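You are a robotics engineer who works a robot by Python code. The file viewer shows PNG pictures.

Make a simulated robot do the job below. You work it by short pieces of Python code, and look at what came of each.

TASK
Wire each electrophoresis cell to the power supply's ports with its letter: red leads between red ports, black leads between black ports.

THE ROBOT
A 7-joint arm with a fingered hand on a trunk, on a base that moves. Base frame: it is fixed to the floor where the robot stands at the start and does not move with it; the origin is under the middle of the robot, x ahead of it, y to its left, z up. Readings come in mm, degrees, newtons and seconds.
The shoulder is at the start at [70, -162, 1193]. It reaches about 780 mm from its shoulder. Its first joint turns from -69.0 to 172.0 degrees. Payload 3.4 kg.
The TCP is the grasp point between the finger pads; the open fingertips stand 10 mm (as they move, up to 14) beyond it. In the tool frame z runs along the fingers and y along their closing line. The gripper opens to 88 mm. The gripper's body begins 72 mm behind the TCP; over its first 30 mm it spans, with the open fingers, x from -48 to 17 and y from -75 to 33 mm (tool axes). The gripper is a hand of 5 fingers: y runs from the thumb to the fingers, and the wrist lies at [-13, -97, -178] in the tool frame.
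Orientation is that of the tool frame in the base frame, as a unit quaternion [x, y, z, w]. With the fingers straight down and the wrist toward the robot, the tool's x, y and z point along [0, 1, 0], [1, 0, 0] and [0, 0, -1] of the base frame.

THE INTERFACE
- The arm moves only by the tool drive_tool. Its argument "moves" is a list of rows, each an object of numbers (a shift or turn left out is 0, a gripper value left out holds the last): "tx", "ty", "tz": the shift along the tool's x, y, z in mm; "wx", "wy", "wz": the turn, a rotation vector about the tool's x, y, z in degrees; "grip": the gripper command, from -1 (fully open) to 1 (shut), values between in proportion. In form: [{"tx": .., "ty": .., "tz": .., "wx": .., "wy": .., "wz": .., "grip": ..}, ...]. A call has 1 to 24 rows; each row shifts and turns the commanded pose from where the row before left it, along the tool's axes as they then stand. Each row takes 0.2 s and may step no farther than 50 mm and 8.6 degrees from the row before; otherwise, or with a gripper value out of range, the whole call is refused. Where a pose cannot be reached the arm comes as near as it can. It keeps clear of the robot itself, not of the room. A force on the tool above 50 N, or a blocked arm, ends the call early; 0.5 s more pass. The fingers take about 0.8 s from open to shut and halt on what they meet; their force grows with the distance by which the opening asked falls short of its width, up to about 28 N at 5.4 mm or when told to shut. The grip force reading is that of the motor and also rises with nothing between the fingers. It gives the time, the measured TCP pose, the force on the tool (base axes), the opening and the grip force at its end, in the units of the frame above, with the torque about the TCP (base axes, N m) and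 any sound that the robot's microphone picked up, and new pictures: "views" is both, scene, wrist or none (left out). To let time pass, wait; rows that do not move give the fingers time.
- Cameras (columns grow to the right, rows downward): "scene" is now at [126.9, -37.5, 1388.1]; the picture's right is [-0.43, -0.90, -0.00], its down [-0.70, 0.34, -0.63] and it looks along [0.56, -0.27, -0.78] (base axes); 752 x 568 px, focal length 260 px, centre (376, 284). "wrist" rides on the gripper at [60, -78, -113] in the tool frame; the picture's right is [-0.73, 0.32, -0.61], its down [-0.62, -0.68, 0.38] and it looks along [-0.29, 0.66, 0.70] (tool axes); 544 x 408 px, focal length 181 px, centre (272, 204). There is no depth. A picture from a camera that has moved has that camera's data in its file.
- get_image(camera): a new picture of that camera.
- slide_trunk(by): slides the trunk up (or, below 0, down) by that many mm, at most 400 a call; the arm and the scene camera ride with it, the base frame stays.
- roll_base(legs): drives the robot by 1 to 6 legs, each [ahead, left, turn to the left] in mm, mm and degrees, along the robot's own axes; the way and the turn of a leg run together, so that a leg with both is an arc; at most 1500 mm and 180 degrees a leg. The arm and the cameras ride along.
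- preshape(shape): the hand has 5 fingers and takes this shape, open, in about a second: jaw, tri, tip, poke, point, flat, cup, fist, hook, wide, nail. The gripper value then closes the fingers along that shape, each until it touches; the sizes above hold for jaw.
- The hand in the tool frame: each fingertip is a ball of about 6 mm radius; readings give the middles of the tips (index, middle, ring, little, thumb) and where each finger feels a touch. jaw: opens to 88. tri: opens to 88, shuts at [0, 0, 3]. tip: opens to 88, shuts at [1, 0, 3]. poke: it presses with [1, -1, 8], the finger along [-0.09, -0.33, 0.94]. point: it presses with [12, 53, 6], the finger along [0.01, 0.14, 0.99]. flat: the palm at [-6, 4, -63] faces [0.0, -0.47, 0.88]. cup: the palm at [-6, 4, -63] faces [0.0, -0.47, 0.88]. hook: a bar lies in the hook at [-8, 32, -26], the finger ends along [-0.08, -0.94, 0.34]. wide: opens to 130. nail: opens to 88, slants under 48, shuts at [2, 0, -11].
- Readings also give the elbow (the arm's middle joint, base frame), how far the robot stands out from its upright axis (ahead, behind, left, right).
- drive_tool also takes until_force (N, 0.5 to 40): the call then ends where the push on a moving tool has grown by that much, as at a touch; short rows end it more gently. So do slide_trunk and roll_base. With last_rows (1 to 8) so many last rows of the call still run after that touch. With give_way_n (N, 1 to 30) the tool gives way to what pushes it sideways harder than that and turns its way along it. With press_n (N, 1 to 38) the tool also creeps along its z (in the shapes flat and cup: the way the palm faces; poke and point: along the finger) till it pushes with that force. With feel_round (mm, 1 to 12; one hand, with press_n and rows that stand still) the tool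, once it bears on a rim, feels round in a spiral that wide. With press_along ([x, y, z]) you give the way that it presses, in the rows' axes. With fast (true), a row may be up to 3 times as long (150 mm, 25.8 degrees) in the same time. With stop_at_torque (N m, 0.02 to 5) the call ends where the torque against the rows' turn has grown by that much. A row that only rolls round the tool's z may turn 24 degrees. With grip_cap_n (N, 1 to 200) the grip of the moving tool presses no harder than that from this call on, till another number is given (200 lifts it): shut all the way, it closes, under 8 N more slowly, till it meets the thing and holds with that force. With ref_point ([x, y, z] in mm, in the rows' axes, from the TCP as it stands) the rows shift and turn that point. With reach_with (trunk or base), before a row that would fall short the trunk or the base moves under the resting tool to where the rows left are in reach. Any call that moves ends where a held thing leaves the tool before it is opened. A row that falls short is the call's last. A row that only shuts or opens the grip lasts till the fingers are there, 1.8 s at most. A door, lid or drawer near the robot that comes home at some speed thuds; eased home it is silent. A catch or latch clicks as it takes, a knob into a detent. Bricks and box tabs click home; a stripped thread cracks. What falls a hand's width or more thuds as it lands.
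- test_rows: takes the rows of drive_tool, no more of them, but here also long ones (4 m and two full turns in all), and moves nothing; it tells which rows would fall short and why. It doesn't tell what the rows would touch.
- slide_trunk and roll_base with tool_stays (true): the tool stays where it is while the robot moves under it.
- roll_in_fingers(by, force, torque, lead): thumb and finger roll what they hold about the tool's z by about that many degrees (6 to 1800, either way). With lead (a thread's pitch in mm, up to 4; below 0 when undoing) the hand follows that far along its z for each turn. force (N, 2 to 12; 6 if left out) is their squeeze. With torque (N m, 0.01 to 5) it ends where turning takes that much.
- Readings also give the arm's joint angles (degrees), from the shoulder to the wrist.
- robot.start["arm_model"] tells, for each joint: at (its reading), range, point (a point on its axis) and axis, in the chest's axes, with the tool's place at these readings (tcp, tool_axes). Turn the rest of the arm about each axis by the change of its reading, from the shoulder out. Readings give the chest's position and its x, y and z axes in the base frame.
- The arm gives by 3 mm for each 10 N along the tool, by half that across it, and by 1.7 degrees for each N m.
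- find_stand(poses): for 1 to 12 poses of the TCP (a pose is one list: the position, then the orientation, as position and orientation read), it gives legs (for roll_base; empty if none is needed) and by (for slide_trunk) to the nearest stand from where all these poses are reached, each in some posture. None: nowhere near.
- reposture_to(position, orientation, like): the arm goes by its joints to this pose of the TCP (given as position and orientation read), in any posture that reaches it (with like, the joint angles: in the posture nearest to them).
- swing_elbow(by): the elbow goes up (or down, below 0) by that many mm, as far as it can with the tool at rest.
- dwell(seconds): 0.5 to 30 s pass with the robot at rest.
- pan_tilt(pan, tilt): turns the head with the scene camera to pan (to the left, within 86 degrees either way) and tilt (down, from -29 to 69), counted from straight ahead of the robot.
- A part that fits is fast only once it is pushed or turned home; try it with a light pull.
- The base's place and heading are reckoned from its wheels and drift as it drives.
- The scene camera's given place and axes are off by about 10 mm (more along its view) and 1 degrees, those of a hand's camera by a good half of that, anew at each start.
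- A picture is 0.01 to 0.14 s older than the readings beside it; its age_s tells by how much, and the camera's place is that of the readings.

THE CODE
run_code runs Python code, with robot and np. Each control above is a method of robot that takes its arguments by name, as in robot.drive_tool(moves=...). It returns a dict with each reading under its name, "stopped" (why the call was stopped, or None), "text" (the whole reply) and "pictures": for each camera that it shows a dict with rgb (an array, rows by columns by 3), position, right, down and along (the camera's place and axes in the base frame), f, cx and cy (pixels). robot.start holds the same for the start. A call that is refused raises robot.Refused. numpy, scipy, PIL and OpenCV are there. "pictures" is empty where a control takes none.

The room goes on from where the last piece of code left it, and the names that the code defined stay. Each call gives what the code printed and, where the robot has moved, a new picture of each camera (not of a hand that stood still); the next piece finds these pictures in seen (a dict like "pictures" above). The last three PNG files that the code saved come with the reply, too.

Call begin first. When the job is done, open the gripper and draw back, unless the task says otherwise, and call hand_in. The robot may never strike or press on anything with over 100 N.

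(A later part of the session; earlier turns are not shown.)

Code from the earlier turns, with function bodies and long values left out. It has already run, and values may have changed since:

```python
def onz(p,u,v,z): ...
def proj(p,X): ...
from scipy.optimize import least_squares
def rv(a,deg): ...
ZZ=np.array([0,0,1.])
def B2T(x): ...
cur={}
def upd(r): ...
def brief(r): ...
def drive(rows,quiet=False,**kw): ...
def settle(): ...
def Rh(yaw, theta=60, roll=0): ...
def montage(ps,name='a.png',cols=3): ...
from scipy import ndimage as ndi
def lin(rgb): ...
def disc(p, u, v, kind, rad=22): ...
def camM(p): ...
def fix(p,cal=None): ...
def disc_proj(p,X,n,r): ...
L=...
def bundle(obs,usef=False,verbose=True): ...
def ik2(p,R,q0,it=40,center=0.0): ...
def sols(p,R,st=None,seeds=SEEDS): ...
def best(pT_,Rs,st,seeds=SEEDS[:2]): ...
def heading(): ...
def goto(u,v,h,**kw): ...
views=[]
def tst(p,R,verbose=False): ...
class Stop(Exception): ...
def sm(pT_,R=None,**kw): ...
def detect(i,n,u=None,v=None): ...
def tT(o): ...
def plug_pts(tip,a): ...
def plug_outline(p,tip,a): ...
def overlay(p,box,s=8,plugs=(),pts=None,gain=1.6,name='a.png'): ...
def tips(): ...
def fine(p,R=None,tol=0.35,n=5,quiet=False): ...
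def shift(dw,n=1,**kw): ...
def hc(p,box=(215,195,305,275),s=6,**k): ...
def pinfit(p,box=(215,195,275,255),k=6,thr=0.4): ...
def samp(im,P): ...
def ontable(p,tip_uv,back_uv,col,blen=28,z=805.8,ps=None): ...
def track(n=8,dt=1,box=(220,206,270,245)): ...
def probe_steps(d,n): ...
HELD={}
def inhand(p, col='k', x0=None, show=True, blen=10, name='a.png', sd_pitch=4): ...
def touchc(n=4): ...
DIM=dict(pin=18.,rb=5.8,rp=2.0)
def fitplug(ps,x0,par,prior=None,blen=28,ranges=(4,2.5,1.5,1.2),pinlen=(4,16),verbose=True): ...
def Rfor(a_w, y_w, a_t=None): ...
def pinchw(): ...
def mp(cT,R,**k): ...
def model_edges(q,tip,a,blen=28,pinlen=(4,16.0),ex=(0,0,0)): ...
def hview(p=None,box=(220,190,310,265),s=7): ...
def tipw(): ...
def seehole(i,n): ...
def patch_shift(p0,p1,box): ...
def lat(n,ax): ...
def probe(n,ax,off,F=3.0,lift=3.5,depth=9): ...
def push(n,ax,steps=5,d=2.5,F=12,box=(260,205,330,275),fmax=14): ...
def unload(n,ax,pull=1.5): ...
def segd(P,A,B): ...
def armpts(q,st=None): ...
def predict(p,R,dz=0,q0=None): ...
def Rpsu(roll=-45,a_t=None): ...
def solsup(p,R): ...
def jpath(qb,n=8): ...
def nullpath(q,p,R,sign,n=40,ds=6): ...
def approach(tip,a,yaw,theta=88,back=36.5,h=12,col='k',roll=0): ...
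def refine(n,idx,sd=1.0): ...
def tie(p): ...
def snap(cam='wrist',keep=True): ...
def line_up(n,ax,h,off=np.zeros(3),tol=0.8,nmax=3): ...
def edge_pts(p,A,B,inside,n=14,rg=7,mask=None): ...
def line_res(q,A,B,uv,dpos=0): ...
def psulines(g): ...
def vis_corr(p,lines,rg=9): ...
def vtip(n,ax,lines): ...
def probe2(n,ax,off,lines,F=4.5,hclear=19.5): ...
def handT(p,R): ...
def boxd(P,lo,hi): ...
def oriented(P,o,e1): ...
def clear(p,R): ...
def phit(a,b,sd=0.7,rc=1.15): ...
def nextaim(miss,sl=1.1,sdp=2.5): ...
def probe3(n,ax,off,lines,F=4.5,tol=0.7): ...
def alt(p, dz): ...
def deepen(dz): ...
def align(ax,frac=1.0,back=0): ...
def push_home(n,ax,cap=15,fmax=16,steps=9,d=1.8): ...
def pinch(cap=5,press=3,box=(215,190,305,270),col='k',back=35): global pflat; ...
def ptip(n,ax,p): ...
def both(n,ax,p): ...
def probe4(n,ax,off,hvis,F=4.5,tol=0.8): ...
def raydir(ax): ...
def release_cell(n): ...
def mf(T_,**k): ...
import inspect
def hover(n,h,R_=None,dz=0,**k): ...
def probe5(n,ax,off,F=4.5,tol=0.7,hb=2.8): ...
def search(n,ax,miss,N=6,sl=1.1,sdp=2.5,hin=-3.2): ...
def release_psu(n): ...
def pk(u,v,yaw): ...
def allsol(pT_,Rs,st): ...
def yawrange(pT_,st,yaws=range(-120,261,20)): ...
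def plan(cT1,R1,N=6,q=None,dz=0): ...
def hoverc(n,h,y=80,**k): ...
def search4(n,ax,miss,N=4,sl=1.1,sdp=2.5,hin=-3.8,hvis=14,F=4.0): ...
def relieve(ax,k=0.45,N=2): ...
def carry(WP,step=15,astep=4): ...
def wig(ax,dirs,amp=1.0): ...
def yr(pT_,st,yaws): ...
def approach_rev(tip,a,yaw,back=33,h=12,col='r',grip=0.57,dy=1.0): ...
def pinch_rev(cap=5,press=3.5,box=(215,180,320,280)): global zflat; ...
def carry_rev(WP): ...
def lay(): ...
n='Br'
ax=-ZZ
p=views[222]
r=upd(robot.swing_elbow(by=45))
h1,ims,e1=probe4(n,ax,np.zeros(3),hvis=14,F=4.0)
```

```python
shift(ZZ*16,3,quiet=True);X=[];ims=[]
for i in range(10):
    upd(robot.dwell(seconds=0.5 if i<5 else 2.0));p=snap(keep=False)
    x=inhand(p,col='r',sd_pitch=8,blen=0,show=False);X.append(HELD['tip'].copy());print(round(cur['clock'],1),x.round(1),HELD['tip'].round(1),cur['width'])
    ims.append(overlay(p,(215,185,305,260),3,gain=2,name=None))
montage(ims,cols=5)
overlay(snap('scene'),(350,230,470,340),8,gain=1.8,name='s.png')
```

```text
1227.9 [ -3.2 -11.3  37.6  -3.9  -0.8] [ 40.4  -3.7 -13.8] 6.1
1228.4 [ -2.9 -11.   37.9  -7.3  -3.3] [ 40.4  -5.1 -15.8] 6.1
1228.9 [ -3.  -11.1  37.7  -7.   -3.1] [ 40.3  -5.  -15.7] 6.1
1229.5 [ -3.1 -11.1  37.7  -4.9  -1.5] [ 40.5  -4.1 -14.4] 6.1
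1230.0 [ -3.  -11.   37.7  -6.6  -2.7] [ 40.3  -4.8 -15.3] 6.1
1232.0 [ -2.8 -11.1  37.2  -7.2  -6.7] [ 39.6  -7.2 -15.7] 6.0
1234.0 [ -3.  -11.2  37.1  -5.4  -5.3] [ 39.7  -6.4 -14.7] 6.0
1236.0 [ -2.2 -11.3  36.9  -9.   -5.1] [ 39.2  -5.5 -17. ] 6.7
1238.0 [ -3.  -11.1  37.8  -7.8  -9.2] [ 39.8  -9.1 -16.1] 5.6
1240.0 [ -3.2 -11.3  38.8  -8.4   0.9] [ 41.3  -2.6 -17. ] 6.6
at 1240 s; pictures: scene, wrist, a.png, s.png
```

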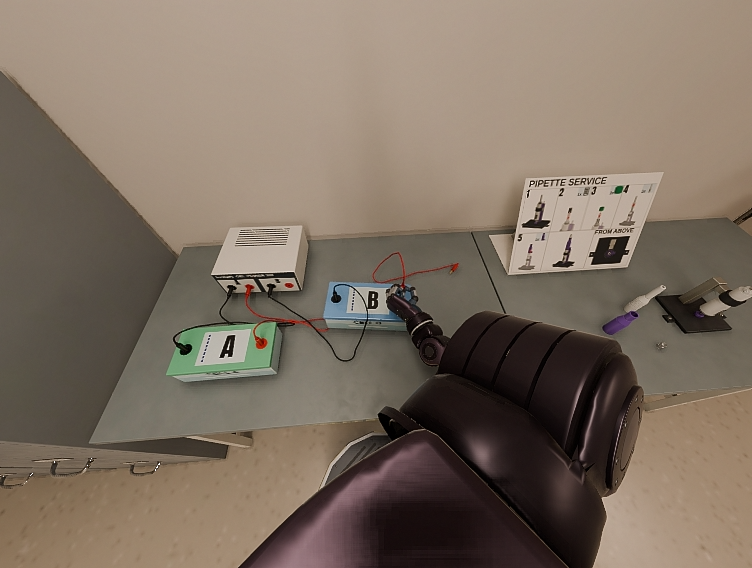

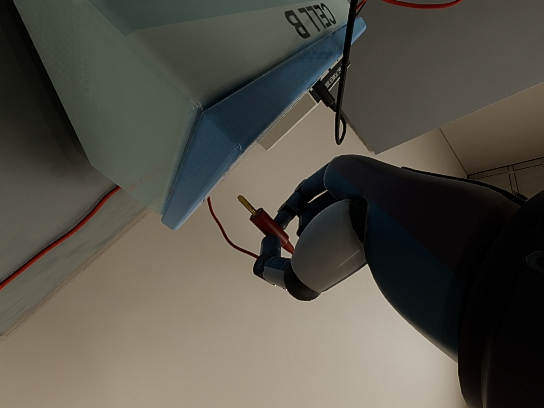

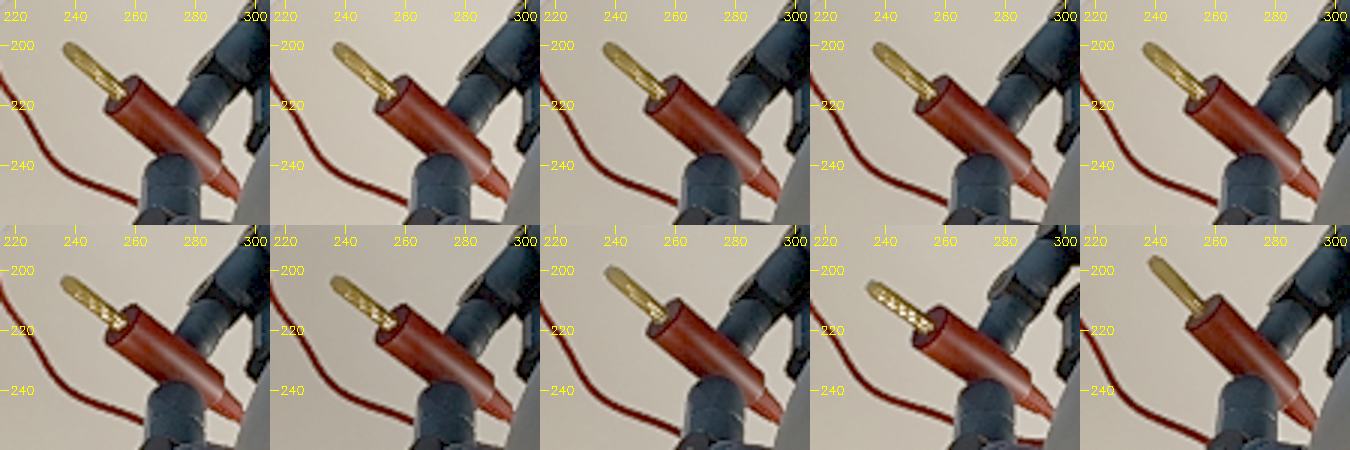

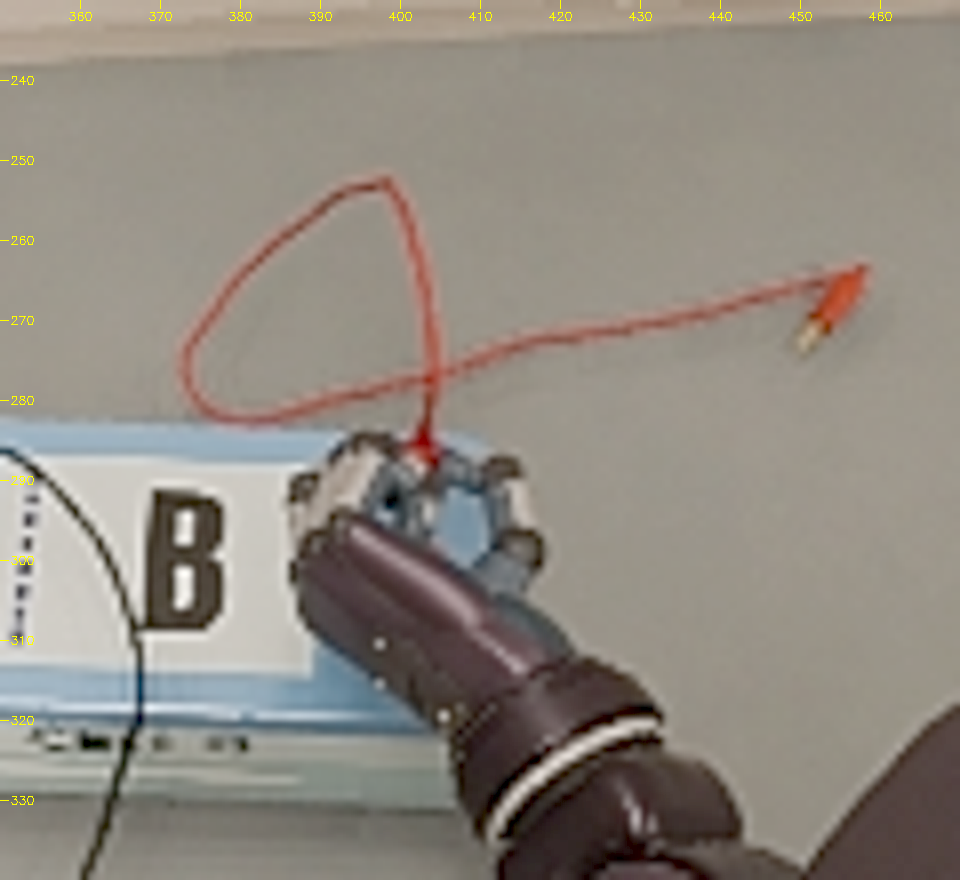

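```python
r=shift(ax*20,14,until_force=2.5,quiet=True);r=settle();print(B2T(r['mean force']),lat(n,ax),r['width'],r['touch'])
p=snap()
overlay(p,(215,185,305,260),8,gain=2)
```

```text
[-0.07  0.06  2.13] (array([ 2.32, -0.87,  0.  ]), np.float64(-0.5951648333575577)) 6.0 [[5.0, 3.1, -11.4], None, None, None, [2.6, -8.0, -10.8]]
at 1244 s; pictures: scene, wrist, a.png
```

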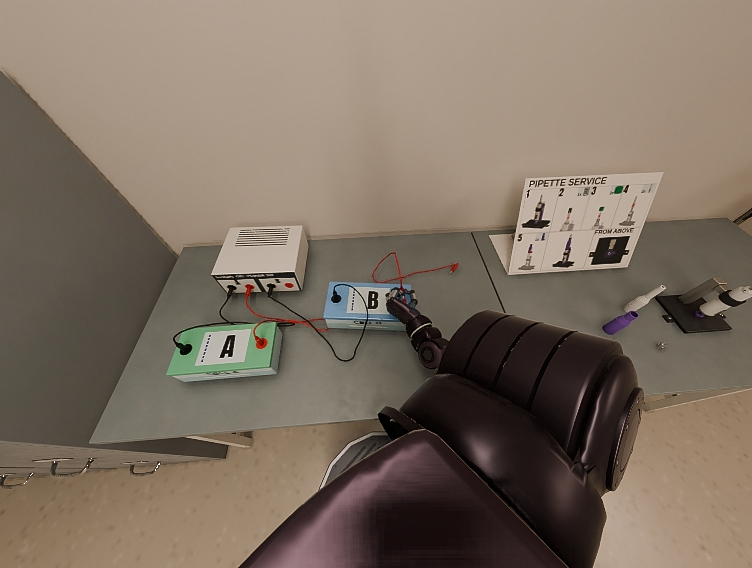

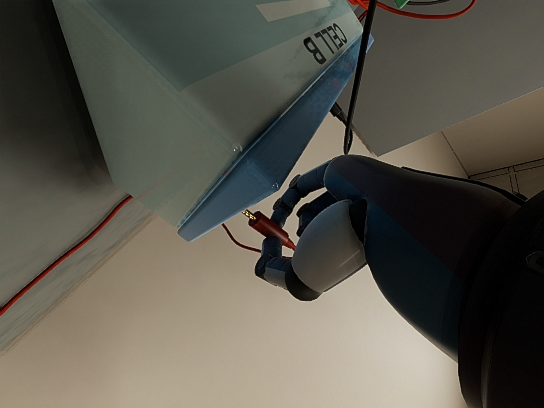

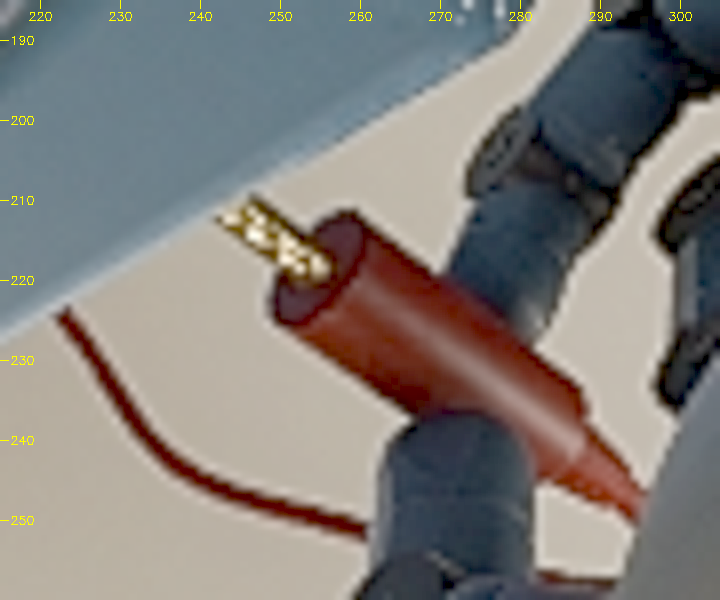

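```python
def inhand2(p,pinlen=(9,16),x0=None,sd=8):
    c0=HELD['c'];x0=np.array(HELD['x'] if x0 is None else x0,float)
    def part(x):
        a=np.array([np.cos(np.radians(x[3]))*np.cos(np.radians(x[4])),np.sin(np.radians(x[4])),np.sin(np.radians(x[3]))*np.cos(np.radians(x[4]))])
        return np.array([c0[0],x[0],x[1]])+a*x[2],a
    def par(x):
        t,a=part(x);return p['tp']+p['tR']@t,p['tR']@a
    par.col=HELD['col']
    pr=lambda x:np.r_[(x[0]-c0[1])/1.0,(x[1]-c0[2])/0.8,(x[2]-x0[2])/1.5,(x[3]-x0[3])/sd,(x[4]-x0[4])/sd]
    x=fitplug([p],x0,par,prior=pr,blen=0,ranges=(4,3,2,1.5,1.2),pinlen=pinlen,verbose=False)
    HELD['x']=x;HELD['tip'],HELD['a']=part(x);return x
x=inhand2(p,x0=[-3,-11.2,37.7,-7,-6]);print(x,HELD['tip'],B2T(both(n,ax,p)[0]),both(n,ax,p)[1],B2T(cur['R']@HELD['a']))
overlay(p,(215,185,305,260),10,[(p['tp']+p['tR']@HELD['tip'],p['tR']@HELD['a'])],gain=2)
```

```text
[ -3.02 -11.07  38.21  -5.45  -7.49] [ 40.59  -8.   -14.67] [ 2.6  -5.83  0.  ] 0.04391226531265602 [-0.13 -0.15 -0.98]
at 1244 s; pictures: a.png
```

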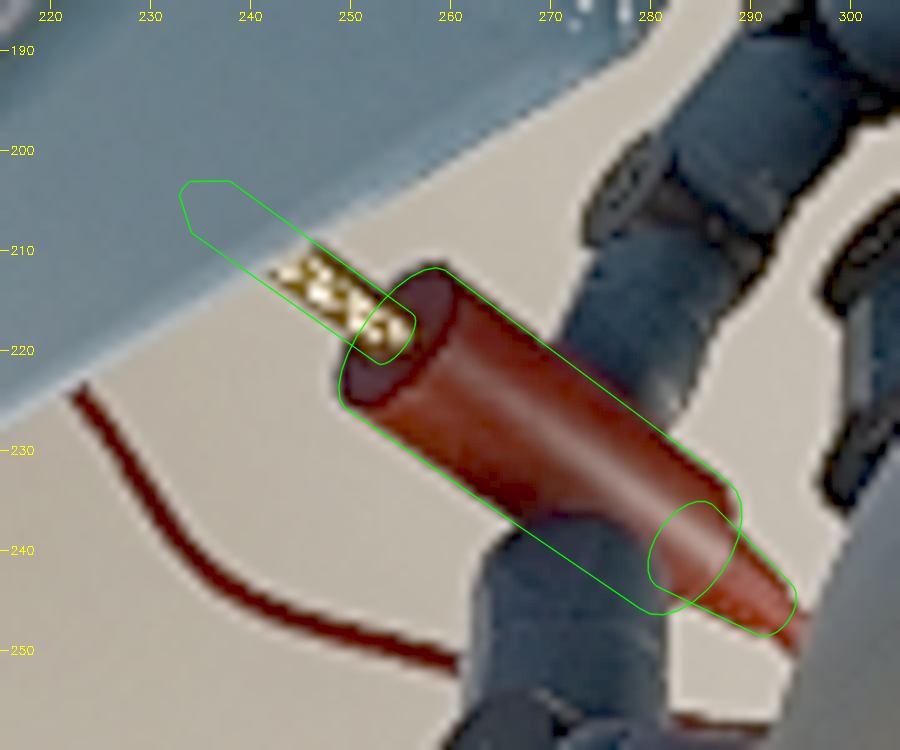

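```python
def facefit(p,x0,show=None):
    # refine the in-hand pose with the near rim of the body's front face as an extra edge
    c0=HELD['c'];q=fix(p);im=ndi.gaussian_filter(255*(p['rgb']/255.)**0.8,(0.4,0.4,0))
    def part(x):
        a=np.array([np.cos(np.radians(x[3]))*np.cos(np.radians(x[4])),np.sin(np.radians(x[4])),np.sin(np.radians(x[3]))*np.cos(np.radians(x[4]))])
        return p['tp']+p['tR']@(np.array([c0[0],x[0],x[1]])+a*x[2]),p['tR']@a
    tip,a=part(x0);c=tip-a*DIM['pin'];w=q['position']-c;ang0=np.degrees(np.arcsin(w@a/np.linalg.norm(w)));w=w-a*(w@a);w/=np.linalg.norm(w);n_=np.cross(a,w)
    uvc=proj(q,c);d=proj(q,c-a*3)-uvc;d/=np.linalg.norm(d);s_=np.array([-d[1],d[0]])
    t=np.arange(-9,9.01,.1);rpx=np.linalg.norm(proj(q,c+n_*DIM['rb'])-uvc);out=[]
    offs=np.array([-.72,-.6,-.5,.5,.6,.72])
    pr=samp(im,uvc[None,None]+s_[None,None]*(offs*rpx)[:,None,None]+d[None,None]*t[None,:,None])
    W=[]
    for o,pp in zip(offs,pr):
        lum=pp.mean(1);g=-(lum[10:]-lum[:-10]);tt=t[5:-5];j=np.argmax(g*(tt<0.5)*(tt>-7))
        sig=pp[:,0]-pp[:,2];g2=sig[10:]-sig[:-10];k=np.argmax(g2*(tt>tt[j]+2.2)*(tt<7))
        W.append((o,tt[j],tt[k],(tt[k]-tt[j])/np.sqrt(1-o*o)/2/rpx,g[j],g2[k]))
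    W=np.array(W);return ang0,np.degrees(np.arcsin(np.median(W[:,3]))),W,rpx
a0,a1,W_,rpx=facefit(p,x);print(a0,a1,rpx);print(W_.round(2))
for i in range(217,231):
    try:
        pp=views[i];HELD_=dict(HELD);xx=inhand(pp,col='r',sd_pitch=8,blen=0,show=False,x0=[-3,-11.3,37.5,0,-2]);a0,a1,W_,rpx=facefit(pp,xx);print(i,xx.round(1),round(a0,1),round(a1,1),W_[:,3].round(2));HELD.update(HELD_)
    except Exception as e: print(i,e)
```

```text
24.328519474735433 26.725594207008765 8.386072257301945
[[-0.72 -3.    2.6   0.48 77.15  8.76]
 [-0.6  -3.3   3.1   0.48 80.01  8.5 ]
 [-0.5  -3.6   3.1   0.46 88.17  8.13]
 [ 0.5  -3.7   2.5   0.43 98.6  18.81]
 [ 0.6  -3.2   2.3   0.41 91.63 17.18]
 [ 0.72 -2.7   2.4   0.44 69.87 17.55]]
217 [ -3.2 -11.5  38.6  -1.6  -0.9] 16.8 12.4 [0.2  0.23 0.18 0.25 0.2  0.23]
218 [ -2.6 -11.3  38.1  -0.9  -2.2] 17.2 14.4 [0.25 0.21 0.25 0.27 0.24 0.3 ]
219 [ -2.7 -11.2  37.6  -2.3  -3.3] 19.4 19.5 [0.4  0.33 0.34 0.34 0.29 0.33]
220 [ -3.  -11.4  37.3   0.1  -3.7] 17.7 25.0 [0.51 0.43 0.44 0.36 0.36 0.41]
221 [ -3.1 -11.5  37.    2.3  -2.1] 15.0 27.6 [0.54 0.48 0.45 0.42 0.42 0.48]
222 [ -3.2 -11.4  36.9   2.1  -2. ] 15.1 27.8 [0.52 0.47 0.42 0.44 0.47 0.7 ]
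223 [ -3.2 -11.5  37.    3.   -1.3] 14.0 26.3 [0.45 0.44 0.46 0.5  0.41 0.37]
224 [ -2.8 -11.2  37.2  -0.6  -4.1] 18.5 25.5 [0.31 0.47 0.43 0.43 0.43 0.51]
225 [ -2.7 -11.2  37.2   0.5  -8.6] 20.2 32.9 [0.62 0.44 0.16 0.55 0.54 0.56]
226 [ -2.8 -11.2  38.5  -5.    1.5] 18.1 19.3 [0.4  0.39 0.34 0.32 0.32 0.25]
227 [ -3.2 -11.4  37.7  -1.5   2. ] 15.3 21.3 [0.4  0.3  0.37 0.42 0.31 0.35]
228 [ -3.1 -11.2  37.7  -2.6   0.9] 16.9 20.8 [0.36 0.29 0.38 0.41 0.34 0.35]
229 [ -3.2 -11.3  37.9  -1.7   1.2] 16.0 22.6 [0.42 0.38 0.37 0.39 0.42 0.28]
230 [ -2.7 -10.9  37.1  -3.3  -2.1] 19.6 17.7 [0.33 0.3  0.28 0.3  0.3  0.28]
at 1244 s; pictures: none, as the robot has not moved
```

```python
montage([overlay(views[i],(230,192,275,237),10,gain=2.6,name=None) for i in (217,221,223,228,229)]+[overlay(p,(230,192,275,237),10,gain=2.6,name=None)],cols=3)
```

```text
at 1244 s; pictures: a.png
```

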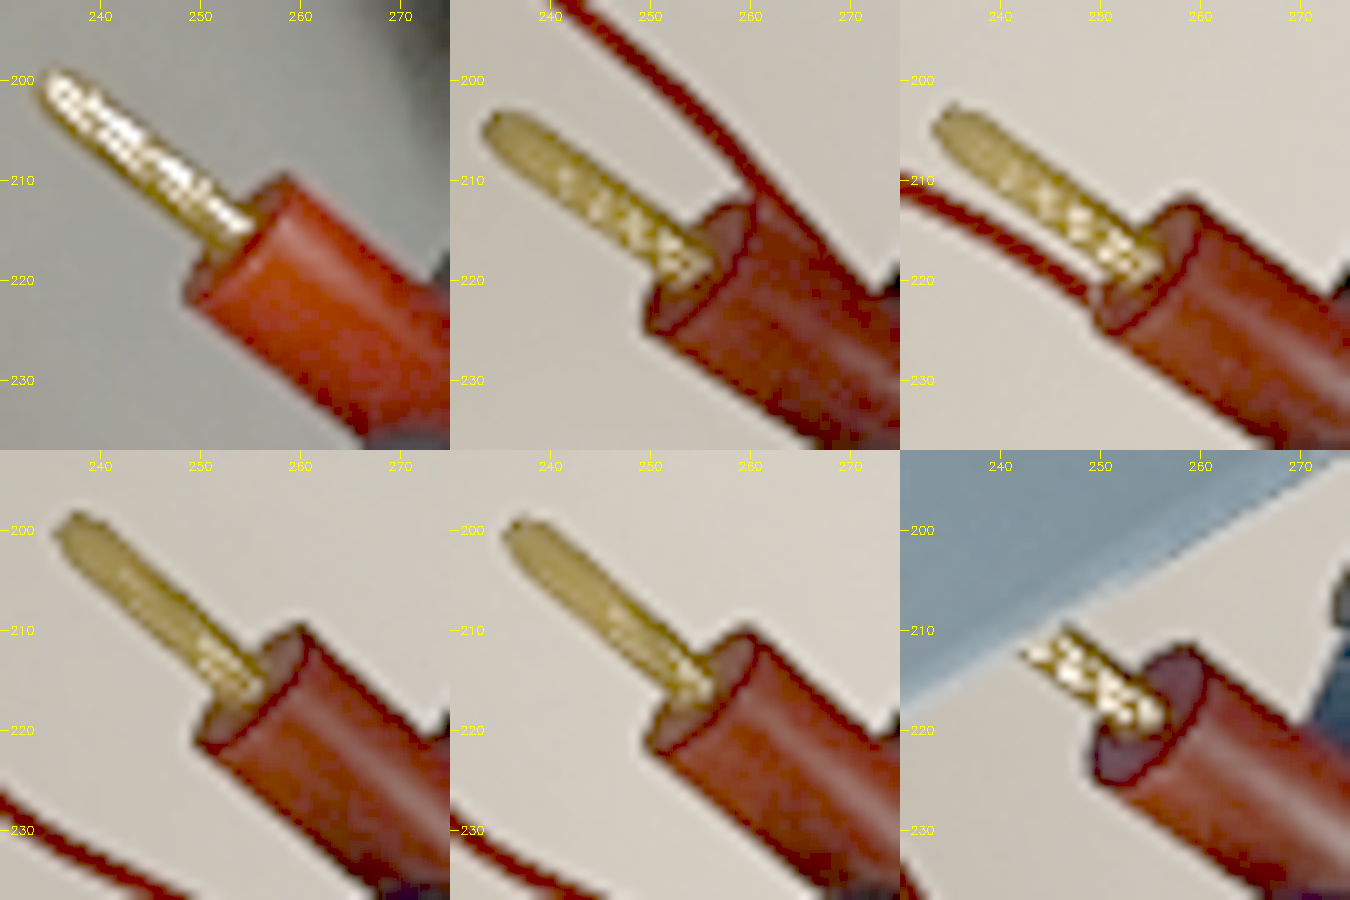

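```python
def hop(n,ax,off,up=4.5,F=3.0):
    shift(-ax*up,2,quiet=True);p=snap(keep=False);xa=inhand2(p,pinlen=(8,16)).copy();e,hh=both(n,ax,p)
    d=off-e
    if np.linalg.norm(d)>3:
        shift(d*0.9,2,quiet=True);p=snap(keep=False);xa=inhand2(p,pinlen=(8,16)).copy();e,hh=both(n,ax,p);d=off-e
    shift(d+ax*max(hh-2.0,0),1,quiet=True)
    r=shift(ax*9,9,until_force=F,quiet=True);st=r['stopped'];ha=lat(n,ax)[1];r=settle();p=snap(keep=False)
    e0,h0=both(n,ax,p);xb=inhand2(p,pinlen=(11,16));e1,h1=both(n,ax,p);h1=(2*h1+ha)/3
    print(' aim',B2T(off).round(1),'free',xa[2:].round(1),'down',xb[2:].round(1),'at',B2T(e1).round(1),'h',round(h1,1),'z',round(cur['p'][2],1),'F',B2T(r['mean force']).round(1),(st or '')[:18],'w',r['width'])
    return h1,overlay(p,(215,185,305,260),4,[(p['tp']+p['tR']@HELD['tip'],p['tR']@HELD['a'])],gain=2,name=None),e1
def hopsearch(n,ax,miss,N=4,sl=1.1,sdp=2.5,hin=-3.3,c=np.zeros(3)):
    ims=[]
    for i in range(N):
        rd=raydir(ax);sd_=np.cross(ax,rd)
        a,b=nextaim([((m-c)@sd_,(m-c)@rd) for m in miss],sl,sdp)
        h1,im,at=hop(n,ax,c+sd_*a+rd*b);ims.append(im)
        if h1<hin: print('IN');break
        miss.append(at)
        if cur['width']<4.2 or abs(HELD['x'][3])>14: print('check grip');break
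    montage(ims,cols=3);return h1<hin
miss=[];print(B2T(raydir(ax)))
ok=hopsearch(n,ax,miss,N=5)
```

```text
[0.93 0.36 0.  ]
 aim [0. 0. 0.] free [ 38.6 -17.4 -11.1] down [38.4 -9.5 -4.3] at [6.7 2.5 0. ] h 0.5 z 918.0 F [ 0.3 -0.5  2.7] stopped in row 4:  w 5.7
 aim [0. 0. 0.] free [ 37.8 -20.4 -13.1] down [ 37.1 -19.1 -13.7] at [1.1 0.3 0. ] h 3.6 z 917.9 F [0.3 0.  2.9] stopped in row 3:  w 5.7
check grip
at 1251 s; pictures: scene, wrist, a.png
```

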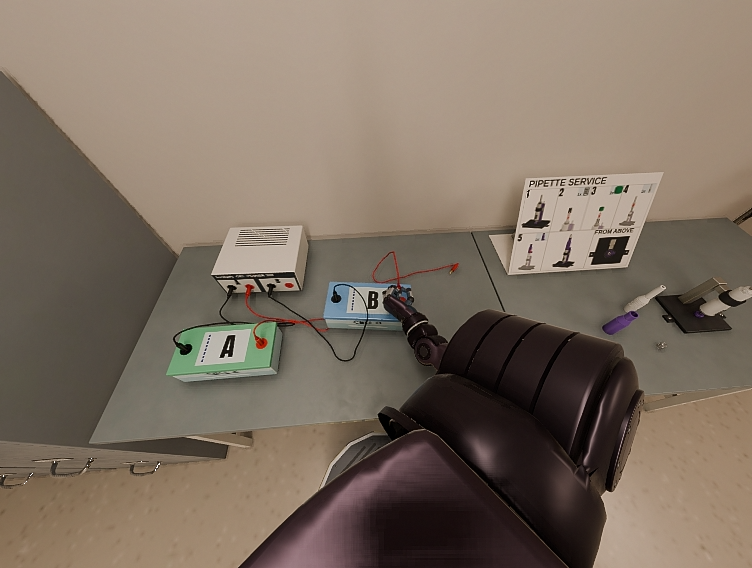

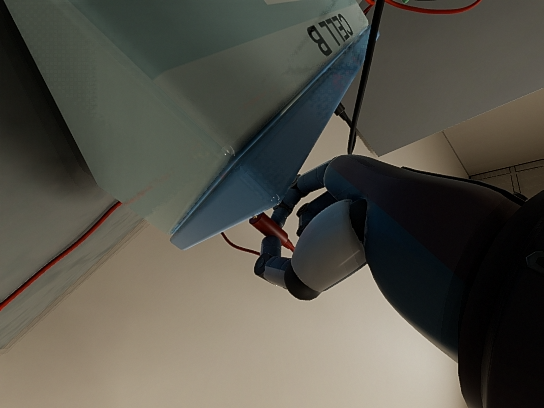

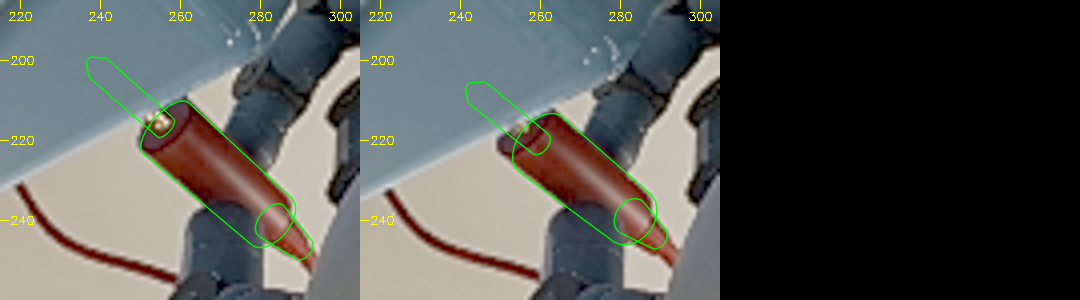

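```python
shift(ZZ*17,3,quiet=True);HELD['x']=np.array([-3,-11.2,38,-7,-3.]);ims=[];X=[]
for i in range(4):
    p=snap(keep=False);x=inhand(p,col='r',sd_pitch=8,blen=0,show=False);X.append(x);print(x.round(1),HELD['tip'].round(1),cur['width'],B2T(lat(n,ax)[0]).round(1),round(lat(n,ax)[1],1))
    ims.append(overlay(p,(228,190,300,256),6,[(p['tp']+p['tR']@HELD['tip'],p['tR']@HELD['a'])],gain=2.4,name=None));drive([{}],quiet=True)
r=shift(ax*22,14,until_force=2.0,quiet=True);r=settle();print(B2T(r['mean force']),lat(n,ax),r['width'],r['touch'])
montage(ims,cols=2)
```

```text
[ -3.  -10.9  39.1  -9.8  -4.1] [ 41.3  -5.8 -17.5] 5.7 [7.  4.3 0. ] 14.2
[ -3.1 -11.   39.4 -10.5  -4.7] [ 41.5  -6.3 -18.1] 5.7 [7.  4.4 0. ] 14.8
[ -3.3 -11.1  39.6  -8.8  -0.1] [ 42.   -3.4 -17.2] 5.7 [8.6 6.9 0. ] 14.2
[ -2.5 -11.1  39.7 -14.2   3.3] [ 41.3  -0.2 -20.8] 5.8 [ 6.  10.9  0. ] 14.7
[0.14 0.66 1.62] (array([10.44,  6.1 ,  0.  ]), np.float64(-0.8364313933734593)) 5.8 [[3.0, 4.9, -10.7], None, None, None, [2.3, -6.6, -11.7]]
at 1258 s; pictures: scene, wrist, a.png
```

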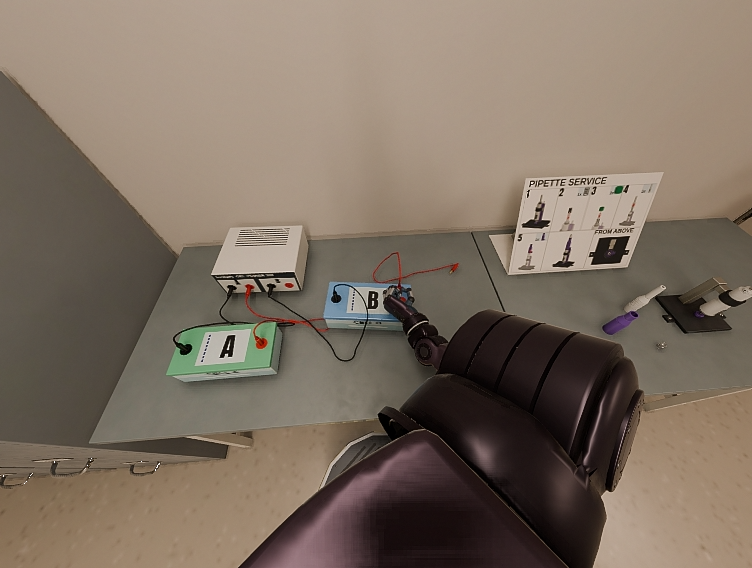

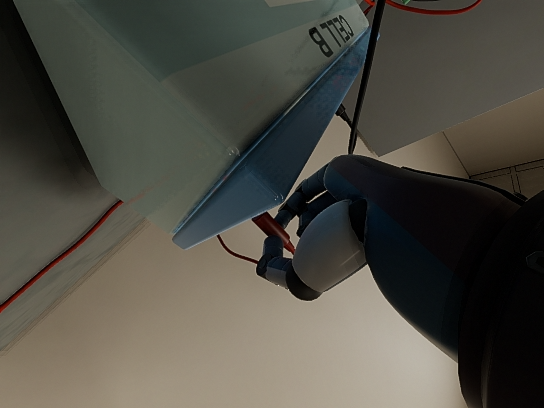

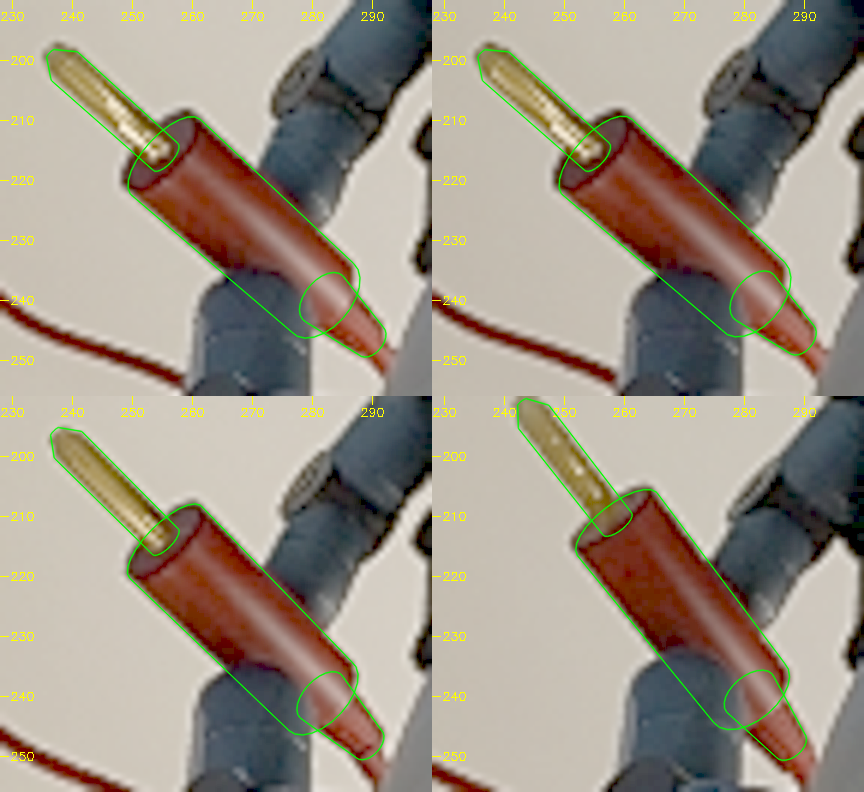

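```python
def sides(p,x0=None,pitch=None,ss=(5,6.5,8,9.5,11,21,22.5,24,25.5)):
    # lateral pose of the held plug from the long edges of its body (pitch is taken as known)
    c0=HELD['c'];q=fix(p);im=ndi.gaussian_filter(255*(p['rgb']/255.)**0.8,(0.5,0.5,0));x=np.array(HELD['x'] if x0 is None else x0,float)
    if pitch is not None: x[3]=pitch
    def part(x):
        a=np.array([np.cos(np.radians(x[3]))*np.cos(np.radians(x[4])),np.sin(np.radians(x[4])),np.sin(np.radians(x[3]))*np.cos(np.radians(x[4]))])
        return np.array([c0[0],x[0],x[1]])+a*x[2],a
    def pts(x,rb):
        t,a=part(x);t=p['tp']+p['tR']@t;a=p['tR']@a;P=[];Nn=[]
        for s_ in ss:
            c=t-a*(DIM['pin']+s_);w=q['position']-c;w-=a*(w@a);w/=np.linalg.norm(w);n_=np.cross(a,w)
            for sg in(1,-1): P.append(c+sg*n_*rb);Nn.append(sg*n_)
        return np.array(P),np.array(Nn)
    rb=5.55
    for rg in (6,4,2.5,1.5):
        P,Nn=pts(x,rb);uv=proj(q,P);N=proj(q,P+.3*Nn)-uv;N/=np.linalg.norm(N,axis=1)[:,None]
        t=np.arange(-rg-.5,rg+.51,.1);pr=samp(im,uv[:,None]+N[:,None]*t[None,:,None])
        sig=pr[...,0]-pr[...,1] if HELD['col']=='r' else -pr.mean(-1);gr=-(sig[:,10:]-sig[:,:-10]);tt=t[5:-5]
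        j=np.argmax(gr,1);wt=np.clip(gr[np.arange(len(j)),j]/8,0,1)*(j>0)*(j<len(tt)-1);tg=uv+N*tt[j][:,None]
        def f(y):
            xx=x.copy();xx[0]=y[0];xx[4]=y[1];r_=((proj(q,pts(xx,y[2])[0])-tg)*N).sum(1)*wt/.4
            return np.r_[np.sign(r_)*1.5*np.sqrt(np.log1p((r_/1.5)**2)),(y[0]+3)/1,(y[2]-5.5)/.3]
        s=least_squares(f,[x[0],x[4],rb]);x[0],x[4],rb=s.x
    HELD['x']=x;HELD['tip'],HELD['a']=part(x);return x
def look(tag='',pitch=None):
    p=snap(keep=False);x=sides(p,pitch=pitch);e,hh=both(n,ax,p)
    print(tag,'x',x.round(1),'at',B2T(e).round(1),'h',round(hh,1),'z',round(cur['p'][2],1),'F',B2T(cur['mean force']).round(1),'w',cur['width'])
    ims.append(overlay(p,(228,190,300,256),5,[(p['tp']+p['tR']@HELD['tip'],p['tR']@HELD['a'])],gain=2.4,name=None));return e,hh
ims=[];HELD['x']=np.array([-3,-11.1,39.5,-9,0.]);look('start')
zt=cur['R'][:,2].copy();zt-=ax*(zt@ax);zt/=np.linalg.norm(zt);yt=np.cross(zt,ax);print(B2T(zt),B2T(yt),B2T(cur['R'][:,0]))
shift(ax*0.8,1,quiet=True);settle();look('pressed')
for i in range(3):
    shift(-zt*2.2,2,quiet=True);settle();look('pivot',pitch=HELD['x'][3]+3.2)
montage(ims,cols=3)
```

```text
start x [ -2.  -11.1  39.5  -9.   -0.9] at [8.9 6.  0. ] h -2.1 z 918.2 F [0.1 0.7 1.6] w 5.8
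[ 0.97 -0.26  0.  ] [0.26 0.97 0.  ] [-0.   -0.04 -1.  ]
pressed x [ -2.2 -11.1  39.5  -9.    0.1] at [9.4 6.5 0. ] h -2.4 z 917.9 F [0.4 0.4 3.6] w 6.4
pivot x [ -2.  -11.1  39.5  -5.8  -2.9] at [9.5 6.  0. ] h -2.8 z 917.1 F [0.2 0.4 3.8] w 6.4
pivot x [ -2.2 -11.1  39.5  -2.6   0. ] at [9.  6.4 0. ] h -1.8 z 918.9 F [0.7 0.6 3.2] w 6.4
pivot x [ -2.3 -11.1  39.5   0.6  -0.8] at [7.9 5.5 0. ] h -3.9 z 917.2 F [0.5 0.9 4.4] w 6.4
at 1262 s; pictures: scene, wrist, a.png
```

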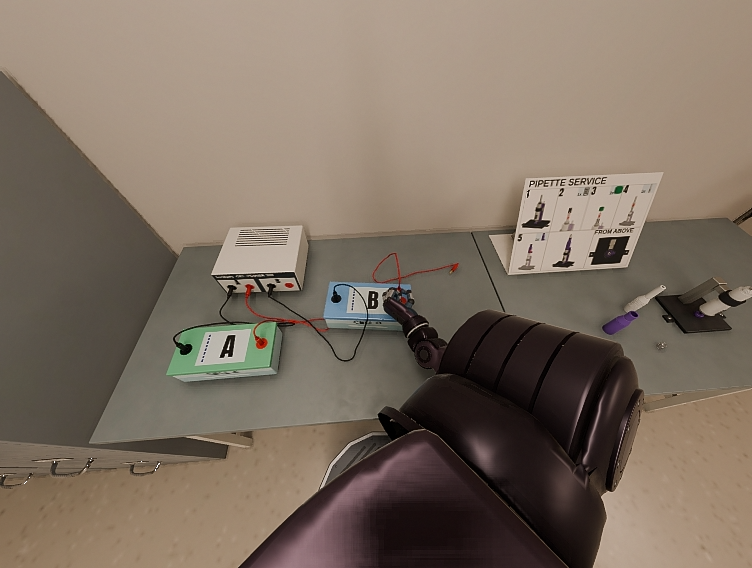

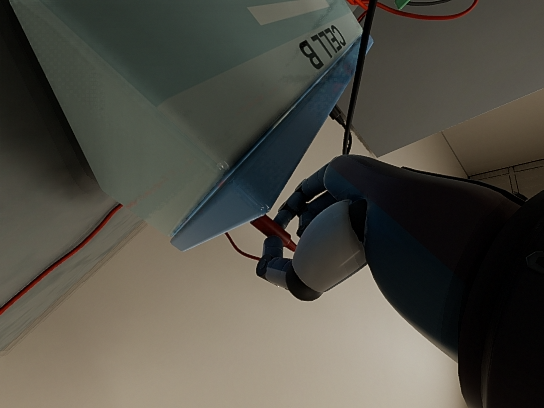

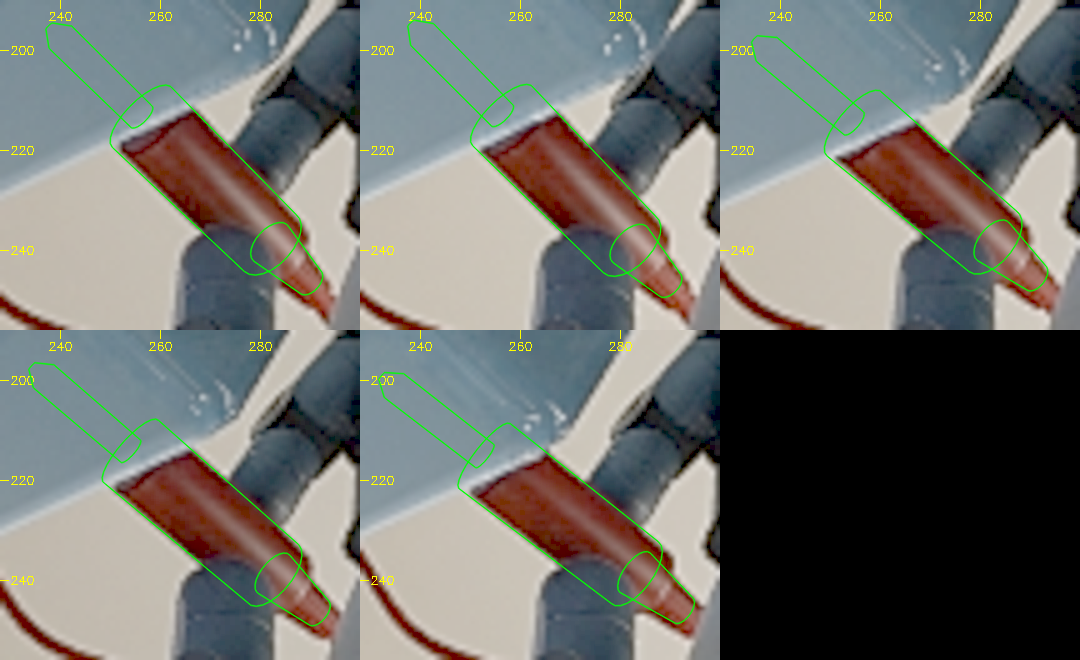

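```python
def qhop(d,up=3.5,F=2.5):
    Rt=cur['R'].T;rows=[]
    for v_ in (-ax*up,d*0.5,d*0.5):
        w=Rt@v_;rows.append(dict(tx=float(w[0]),ty=float(w[1]),tz=float(w[2])))
    drive(rows,quiet=True)
    r=shift(ax*9,7,until_force=F,quiet=True);st=r['stopped'];r=settle();return st
HELD['x'][2]=37.5;ims=[]
e,hh=look('before')
st=qhop(-e);e,hh=look('hop '+(st or 'free')[:18])
if hh>-3.5 and np.linalg.norm(e)>1:
    st=qhop(-e);e,hh=look('hop '+(st or 'free')[:18])
montage(ims,cols=3)
```

```text
before x [ -2.4 -11.1  37.5   0.6  -0.1] at [8. 6. 0.] h -1.9 z 917.2 F [0.5 0.9 4.4] w 6.4
hop stopped in row 5:  x [ -2.6 -11.1  37.5   0.6   4.6] at [1.  4.2 0. ] h -0.6 z 918.2 F [0.3 0.3 2. ] w 7.2
hop stopped in row 5:  x [ -2.5 -11.1  37.5   0.6   2.7] at [ 1.1 -1.6  0. ] h -0.6 z 917.8 F [0.2 0.3 1.8] w 7.2
at 1268 s; pictures: scene, wrist, a.png
```

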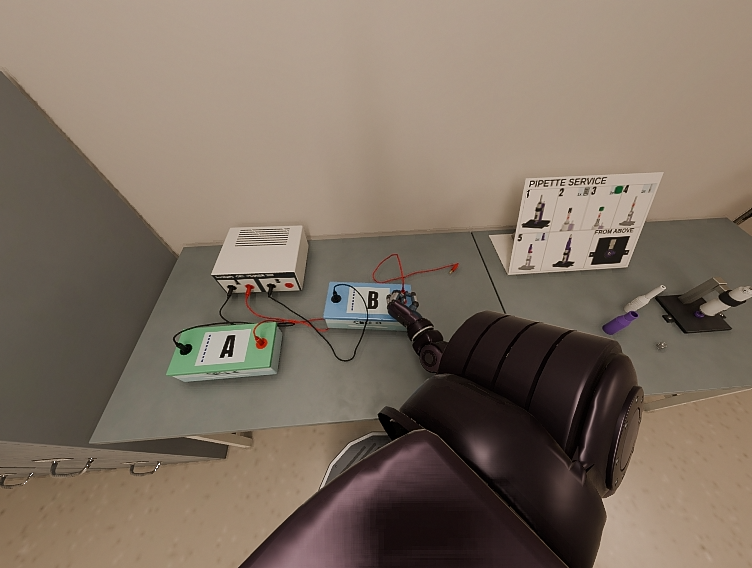

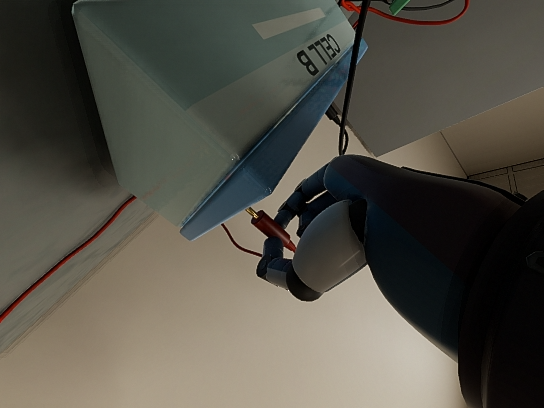

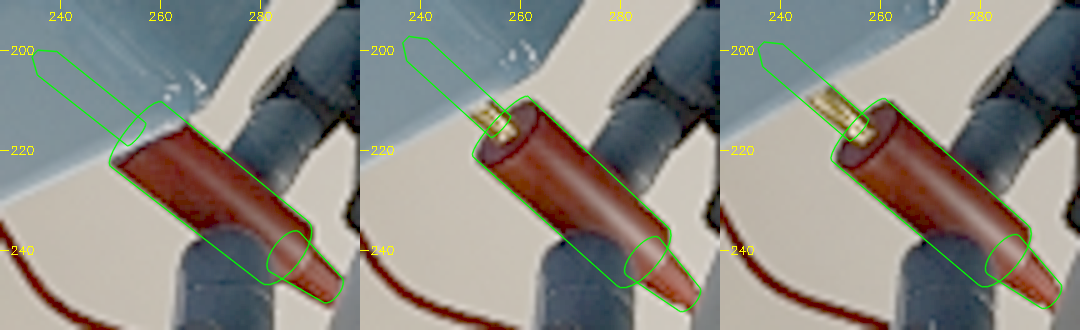

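```python
def ellfit(p,x,show=False):
    # x: pose from sides(); moves the tip along the camera ray and along the axis till the front rim matches the dark rim line
    c0=HELD['c'];q=fix(p);g=(255*(p['rgb']/255.)**0.8)
    R_=ndi.gaussian_filter(g[...,0],0.45);Lm=ndi.gaussian_filter(g.mean(-1),0.45)
    def part(x):
        a=np.array([np.cos(np.radians(x[3]))*np.cos(np.radians(x[4])),np.sin(np.radians(x[4])),np.sin(np.radians(x[3]))*np.cos(np.radians(x[4]))])
        return np.array([c0[0],x[0],x[1]])+a*x[2],a
    t_,a_=part(x);a=p['tR']@a_;c=p['tp']+p['tR']@(t_-a_*DIM['pin']);w=q['position']-c;D=np.linalg.norm(w);ang0=np.degrees(np.arcsin(w@a/D));w=w-a*(w@a);w/=np.linalg.norm(w);n_=np.cross(a,w)
    uvc=proj(q,c);sv=proj(q,c+n_*5.55)-uvc;rpx=np.linalg.norm(sv);sv/=rpx;d=np.array([-sv[1],sv[0]]);d*=np.sign(d@(proj(q,c-a*3)-uvc))
    t=np.arange(-9,9.01,.1);near=[];far=[]
    S=lambda im,o:ndi.map_coordinates(im,[(uvc+sv*o*rpx+d*t[:,None])[:,1]-.5,(uvc+sv*o*rpx+d*t[:,None])[:,0]-.5],order=3)
    for o in (-.8,-.7,-.6,-.5,.5,.6,.7,.8):
        l=S(Lm,o);gr=l[:-10]-l[10:];tt=t[5:-5];j=np.argmax(gr*(tt<3.5));far.append((o,tt[j],gr[j]))
        r_=S(R_,o);v=(r_[:-20]+r_[20:]-2*r_[10:-10]);t2=t[10:-10];k=np.argmax(v*(t2>tt[j]+2.3)*(t2<tt[j]+9));near.append((o,t2[k],v[k]))
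    far=np.array(far);near=np.array(near);sq=np.sqrt(1-far[:,0]**2)
    def f(y): 
        r_=np.r_[(y[0]+y[2]*far[:,0]-y[1]*sq-far[:,1]),(y[0]+y[2]*near[:,0]+y[1]*sq-near[:,1])]/.3
        return np.sign(r_)*1.5*np.sqrt(np.log1p((r_/1.5)**2))
    y=least_squares(f,[np.median((far[:,1]+near[:,1])/2),np.median((near[:,1]-far[:,1])/2/sq),0]).x
    return ang0,np.degrees(np.arcsin(np.clip(y[1]/rpx,-1,1))),y,np.median(np.abs(f(y)))*.3
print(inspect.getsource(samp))
p=snap(keep=False);x=sides(p);print(x,ellfit(p,x))
H0=dict(HELD)
for i in list(range(217,232)):
    pp=views[i];xx=sides(pp,x0=[-3,-11.2,38,-2,-2]);o=ellfit(pp,xx);print(i,xx.round(1),np.round(o[0],1),np.round(o[1],1),o[2].round(2),round(o[3],2))
HELD.update(H0)
```

```text
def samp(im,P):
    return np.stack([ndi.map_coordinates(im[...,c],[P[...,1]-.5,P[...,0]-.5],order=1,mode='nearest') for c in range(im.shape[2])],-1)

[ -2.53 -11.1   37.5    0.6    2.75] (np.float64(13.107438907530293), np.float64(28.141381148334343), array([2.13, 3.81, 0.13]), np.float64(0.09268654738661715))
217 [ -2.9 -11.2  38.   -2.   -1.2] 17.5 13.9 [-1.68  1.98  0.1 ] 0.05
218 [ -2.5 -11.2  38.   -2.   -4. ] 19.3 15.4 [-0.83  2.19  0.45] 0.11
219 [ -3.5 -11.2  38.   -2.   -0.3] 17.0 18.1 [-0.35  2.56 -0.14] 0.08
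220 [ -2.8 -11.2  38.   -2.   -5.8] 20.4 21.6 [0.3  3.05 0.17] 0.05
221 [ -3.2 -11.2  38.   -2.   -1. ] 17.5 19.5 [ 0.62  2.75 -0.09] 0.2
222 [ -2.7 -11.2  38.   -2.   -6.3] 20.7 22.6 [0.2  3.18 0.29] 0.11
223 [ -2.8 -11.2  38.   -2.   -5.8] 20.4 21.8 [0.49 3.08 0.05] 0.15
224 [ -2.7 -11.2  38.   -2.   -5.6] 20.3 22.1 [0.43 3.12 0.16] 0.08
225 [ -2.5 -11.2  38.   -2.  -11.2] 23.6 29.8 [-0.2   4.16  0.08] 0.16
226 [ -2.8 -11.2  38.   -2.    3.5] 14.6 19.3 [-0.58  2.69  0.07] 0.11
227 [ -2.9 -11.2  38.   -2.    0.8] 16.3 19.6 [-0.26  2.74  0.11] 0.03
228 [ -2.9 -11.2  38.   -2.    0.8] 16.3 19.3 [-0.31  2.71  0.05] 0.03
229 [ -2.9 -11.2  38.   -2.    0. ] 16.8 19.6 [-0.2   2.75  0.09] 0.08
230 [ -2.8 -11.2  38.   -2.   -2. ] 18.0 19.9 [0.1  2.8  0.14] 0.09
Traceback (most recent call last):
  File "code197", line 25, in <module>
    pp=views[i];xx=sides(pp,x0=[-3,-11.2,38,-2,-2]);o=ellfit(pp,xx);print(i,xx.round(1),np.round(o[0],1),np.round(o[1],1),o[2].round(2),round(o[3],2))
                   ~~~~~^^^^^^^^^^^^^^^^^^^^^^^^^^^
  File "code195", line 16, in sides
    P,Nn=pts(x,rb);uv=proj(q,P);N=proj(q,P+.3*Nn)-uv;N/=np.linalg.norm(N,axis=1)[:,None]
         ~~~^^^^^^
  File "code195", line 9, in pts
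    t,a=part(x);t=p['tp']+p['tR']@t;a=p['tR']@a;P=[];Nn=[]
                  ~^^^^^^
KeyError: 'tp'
at 1268 s; pictures: none, as the robot has not moved
```

```python
HELD.update(H0)
def fullfit(p):
    x=np.array(HELD['x'],float)
    for it in range(4):
        x=sides(p,x0=x).copy();a0,a1,y,res=ellfit(p,x)
        da=np.clip(a1-a0,-10,10);x[3]-=da*0.81;x[4]-=da*0.59;x[2]-=np.clip(y[0],-3,3)*0.72
    x=sides(p,x0=x);a0,a1,y,res=ellfit(p,x);return x,(round(float(a0),1),round(float(a1),1),round(float(y[0]),1),round(float(res),2))
def look2(tag=''):
    p=snap(keep=False);x,info=fullfit(p);e,hh=both(n,ax,p)
    print(tag,'x',x.round(1),info,'at',B2T(e).round(1),'h',round(hh,1),'z',round(cur['p'][2],1),'F',B2T(cur['mean force']).round(1),'w',cur['width'])
    ims.append(overlay(p,(228,190,300,256),5,[(p['tp']+p['tR']@HELD['tip'],p['tR']@HELD['a'])],gain=2.4,name=None));return e,hh
ims=[];e,hh=look2('now');print(B2T(cur['R']@HELD['a']))
montage(ims,cols=1)
```

```text
now x [ -2.4 -11.1  37.5  -9.2  -5.3] (26.4, 26.3, -0.1, 0.1) at [-6.3 -4.8  0. ] h 0.2 z 917.8 F [0.2 0.3 1.8] w 7.2
[-0.18 -0.09 -0.98]
at 1268 s; pictures: a.png
```

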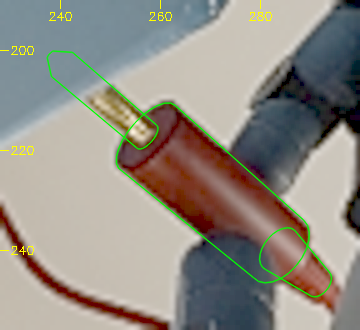

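```python
ims=[]
R_=rv(ZZ,20)@cur['R'];p_=L[n]+ZZ*7-R_@HELD['tip'];print(clear(p_,R_),clear(p_-ZZ*25,R_),predict(p_,R_)[:3])
shift(ZZ*7,2,quiet=True);sm(B2T(p_),R_,step=10,astep=4)
e,hh=look2('free')
shift(-e+ax*(hh-2.5),1,quiet=True);r=shift(ax*9,7,until_force=2.5,quiet=True);r=settle();e,hh=look2('down')
for i in range(3):
    if hh<-3.3: break
    st=qhop(-e*0.9,up=3.0);e,hh=look2('hop '+(st or 'free')[:18])
montage(ims,cols=3)
```

```text
{'table': (47, 19), 'cellB': (26, 3)} {'table': (22, 19), 'cellB': (1, 3)} (array([ -37.,   48.,   -9.,   94.,   55.,   40., -104.]), np.float64(0.0), array([ 325., -369., 1126.]))
T [ 623.2 -122.6  923.6] F [-0.3  0.6  0.4] w 6.4 gf 10.1 q [-37, 47, -9, 94, 54, 40, -104] elb [ 327. -368. 1127.]  ['touch: [[1.0, 3.3, -10.8], -, -, -, [1.3, -7.9, -11.5]]']
   err [-0.3  1.4 -0.6] [-0.1  0.  -0. ]
free x [ -2.5 -11.1  37.6  -7.4  -7.3] (26.2, 26.1, 0.1, 0.09) at [ 0.4 -0.6  0. ] h 5.2 z 923.6 F [0.2 0.3 1.8] w 6.4
down x [ -2.2 -11.1  38.7 -12.4 -19.4] (37.2, 37.3, 0.0, 0.09) at [-1.8 -8.   0. ] h -0.5 z 915.4 F [0.3 0.6 2.6] w 6.3
hop stopped in row 3:  x [ -2.7 -11.1  40.  -17.6 -10.4] (36.0, 36.2, 0.1, 0.09) at [-3.5  3.1  0. ] h -0.4 z 917.4 F [0.2 0.2 2.5] w 6.3
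hop stopped in row 3:  x [ -2.9 -11.1  40.1 -15.3  -5.6] (30.8, 30.9, -0.0, 0.04) at [0.6 5.5 0. ] h -1.2 z 918.2 F [-0.2 -0.5  1.9] w 6.0
hop stopped in row 5:  x [ -2.8 -11.1  40.5 -14.1  -5.5] (29.6, 29.7, 0.1, 0.06) at [-1.3 -0.8  0. ] h 0.1 z 920.0 F [0.1 0.4 0.9] w 6.0
at 1282 s; pictures: scene, wrist, a.png
```

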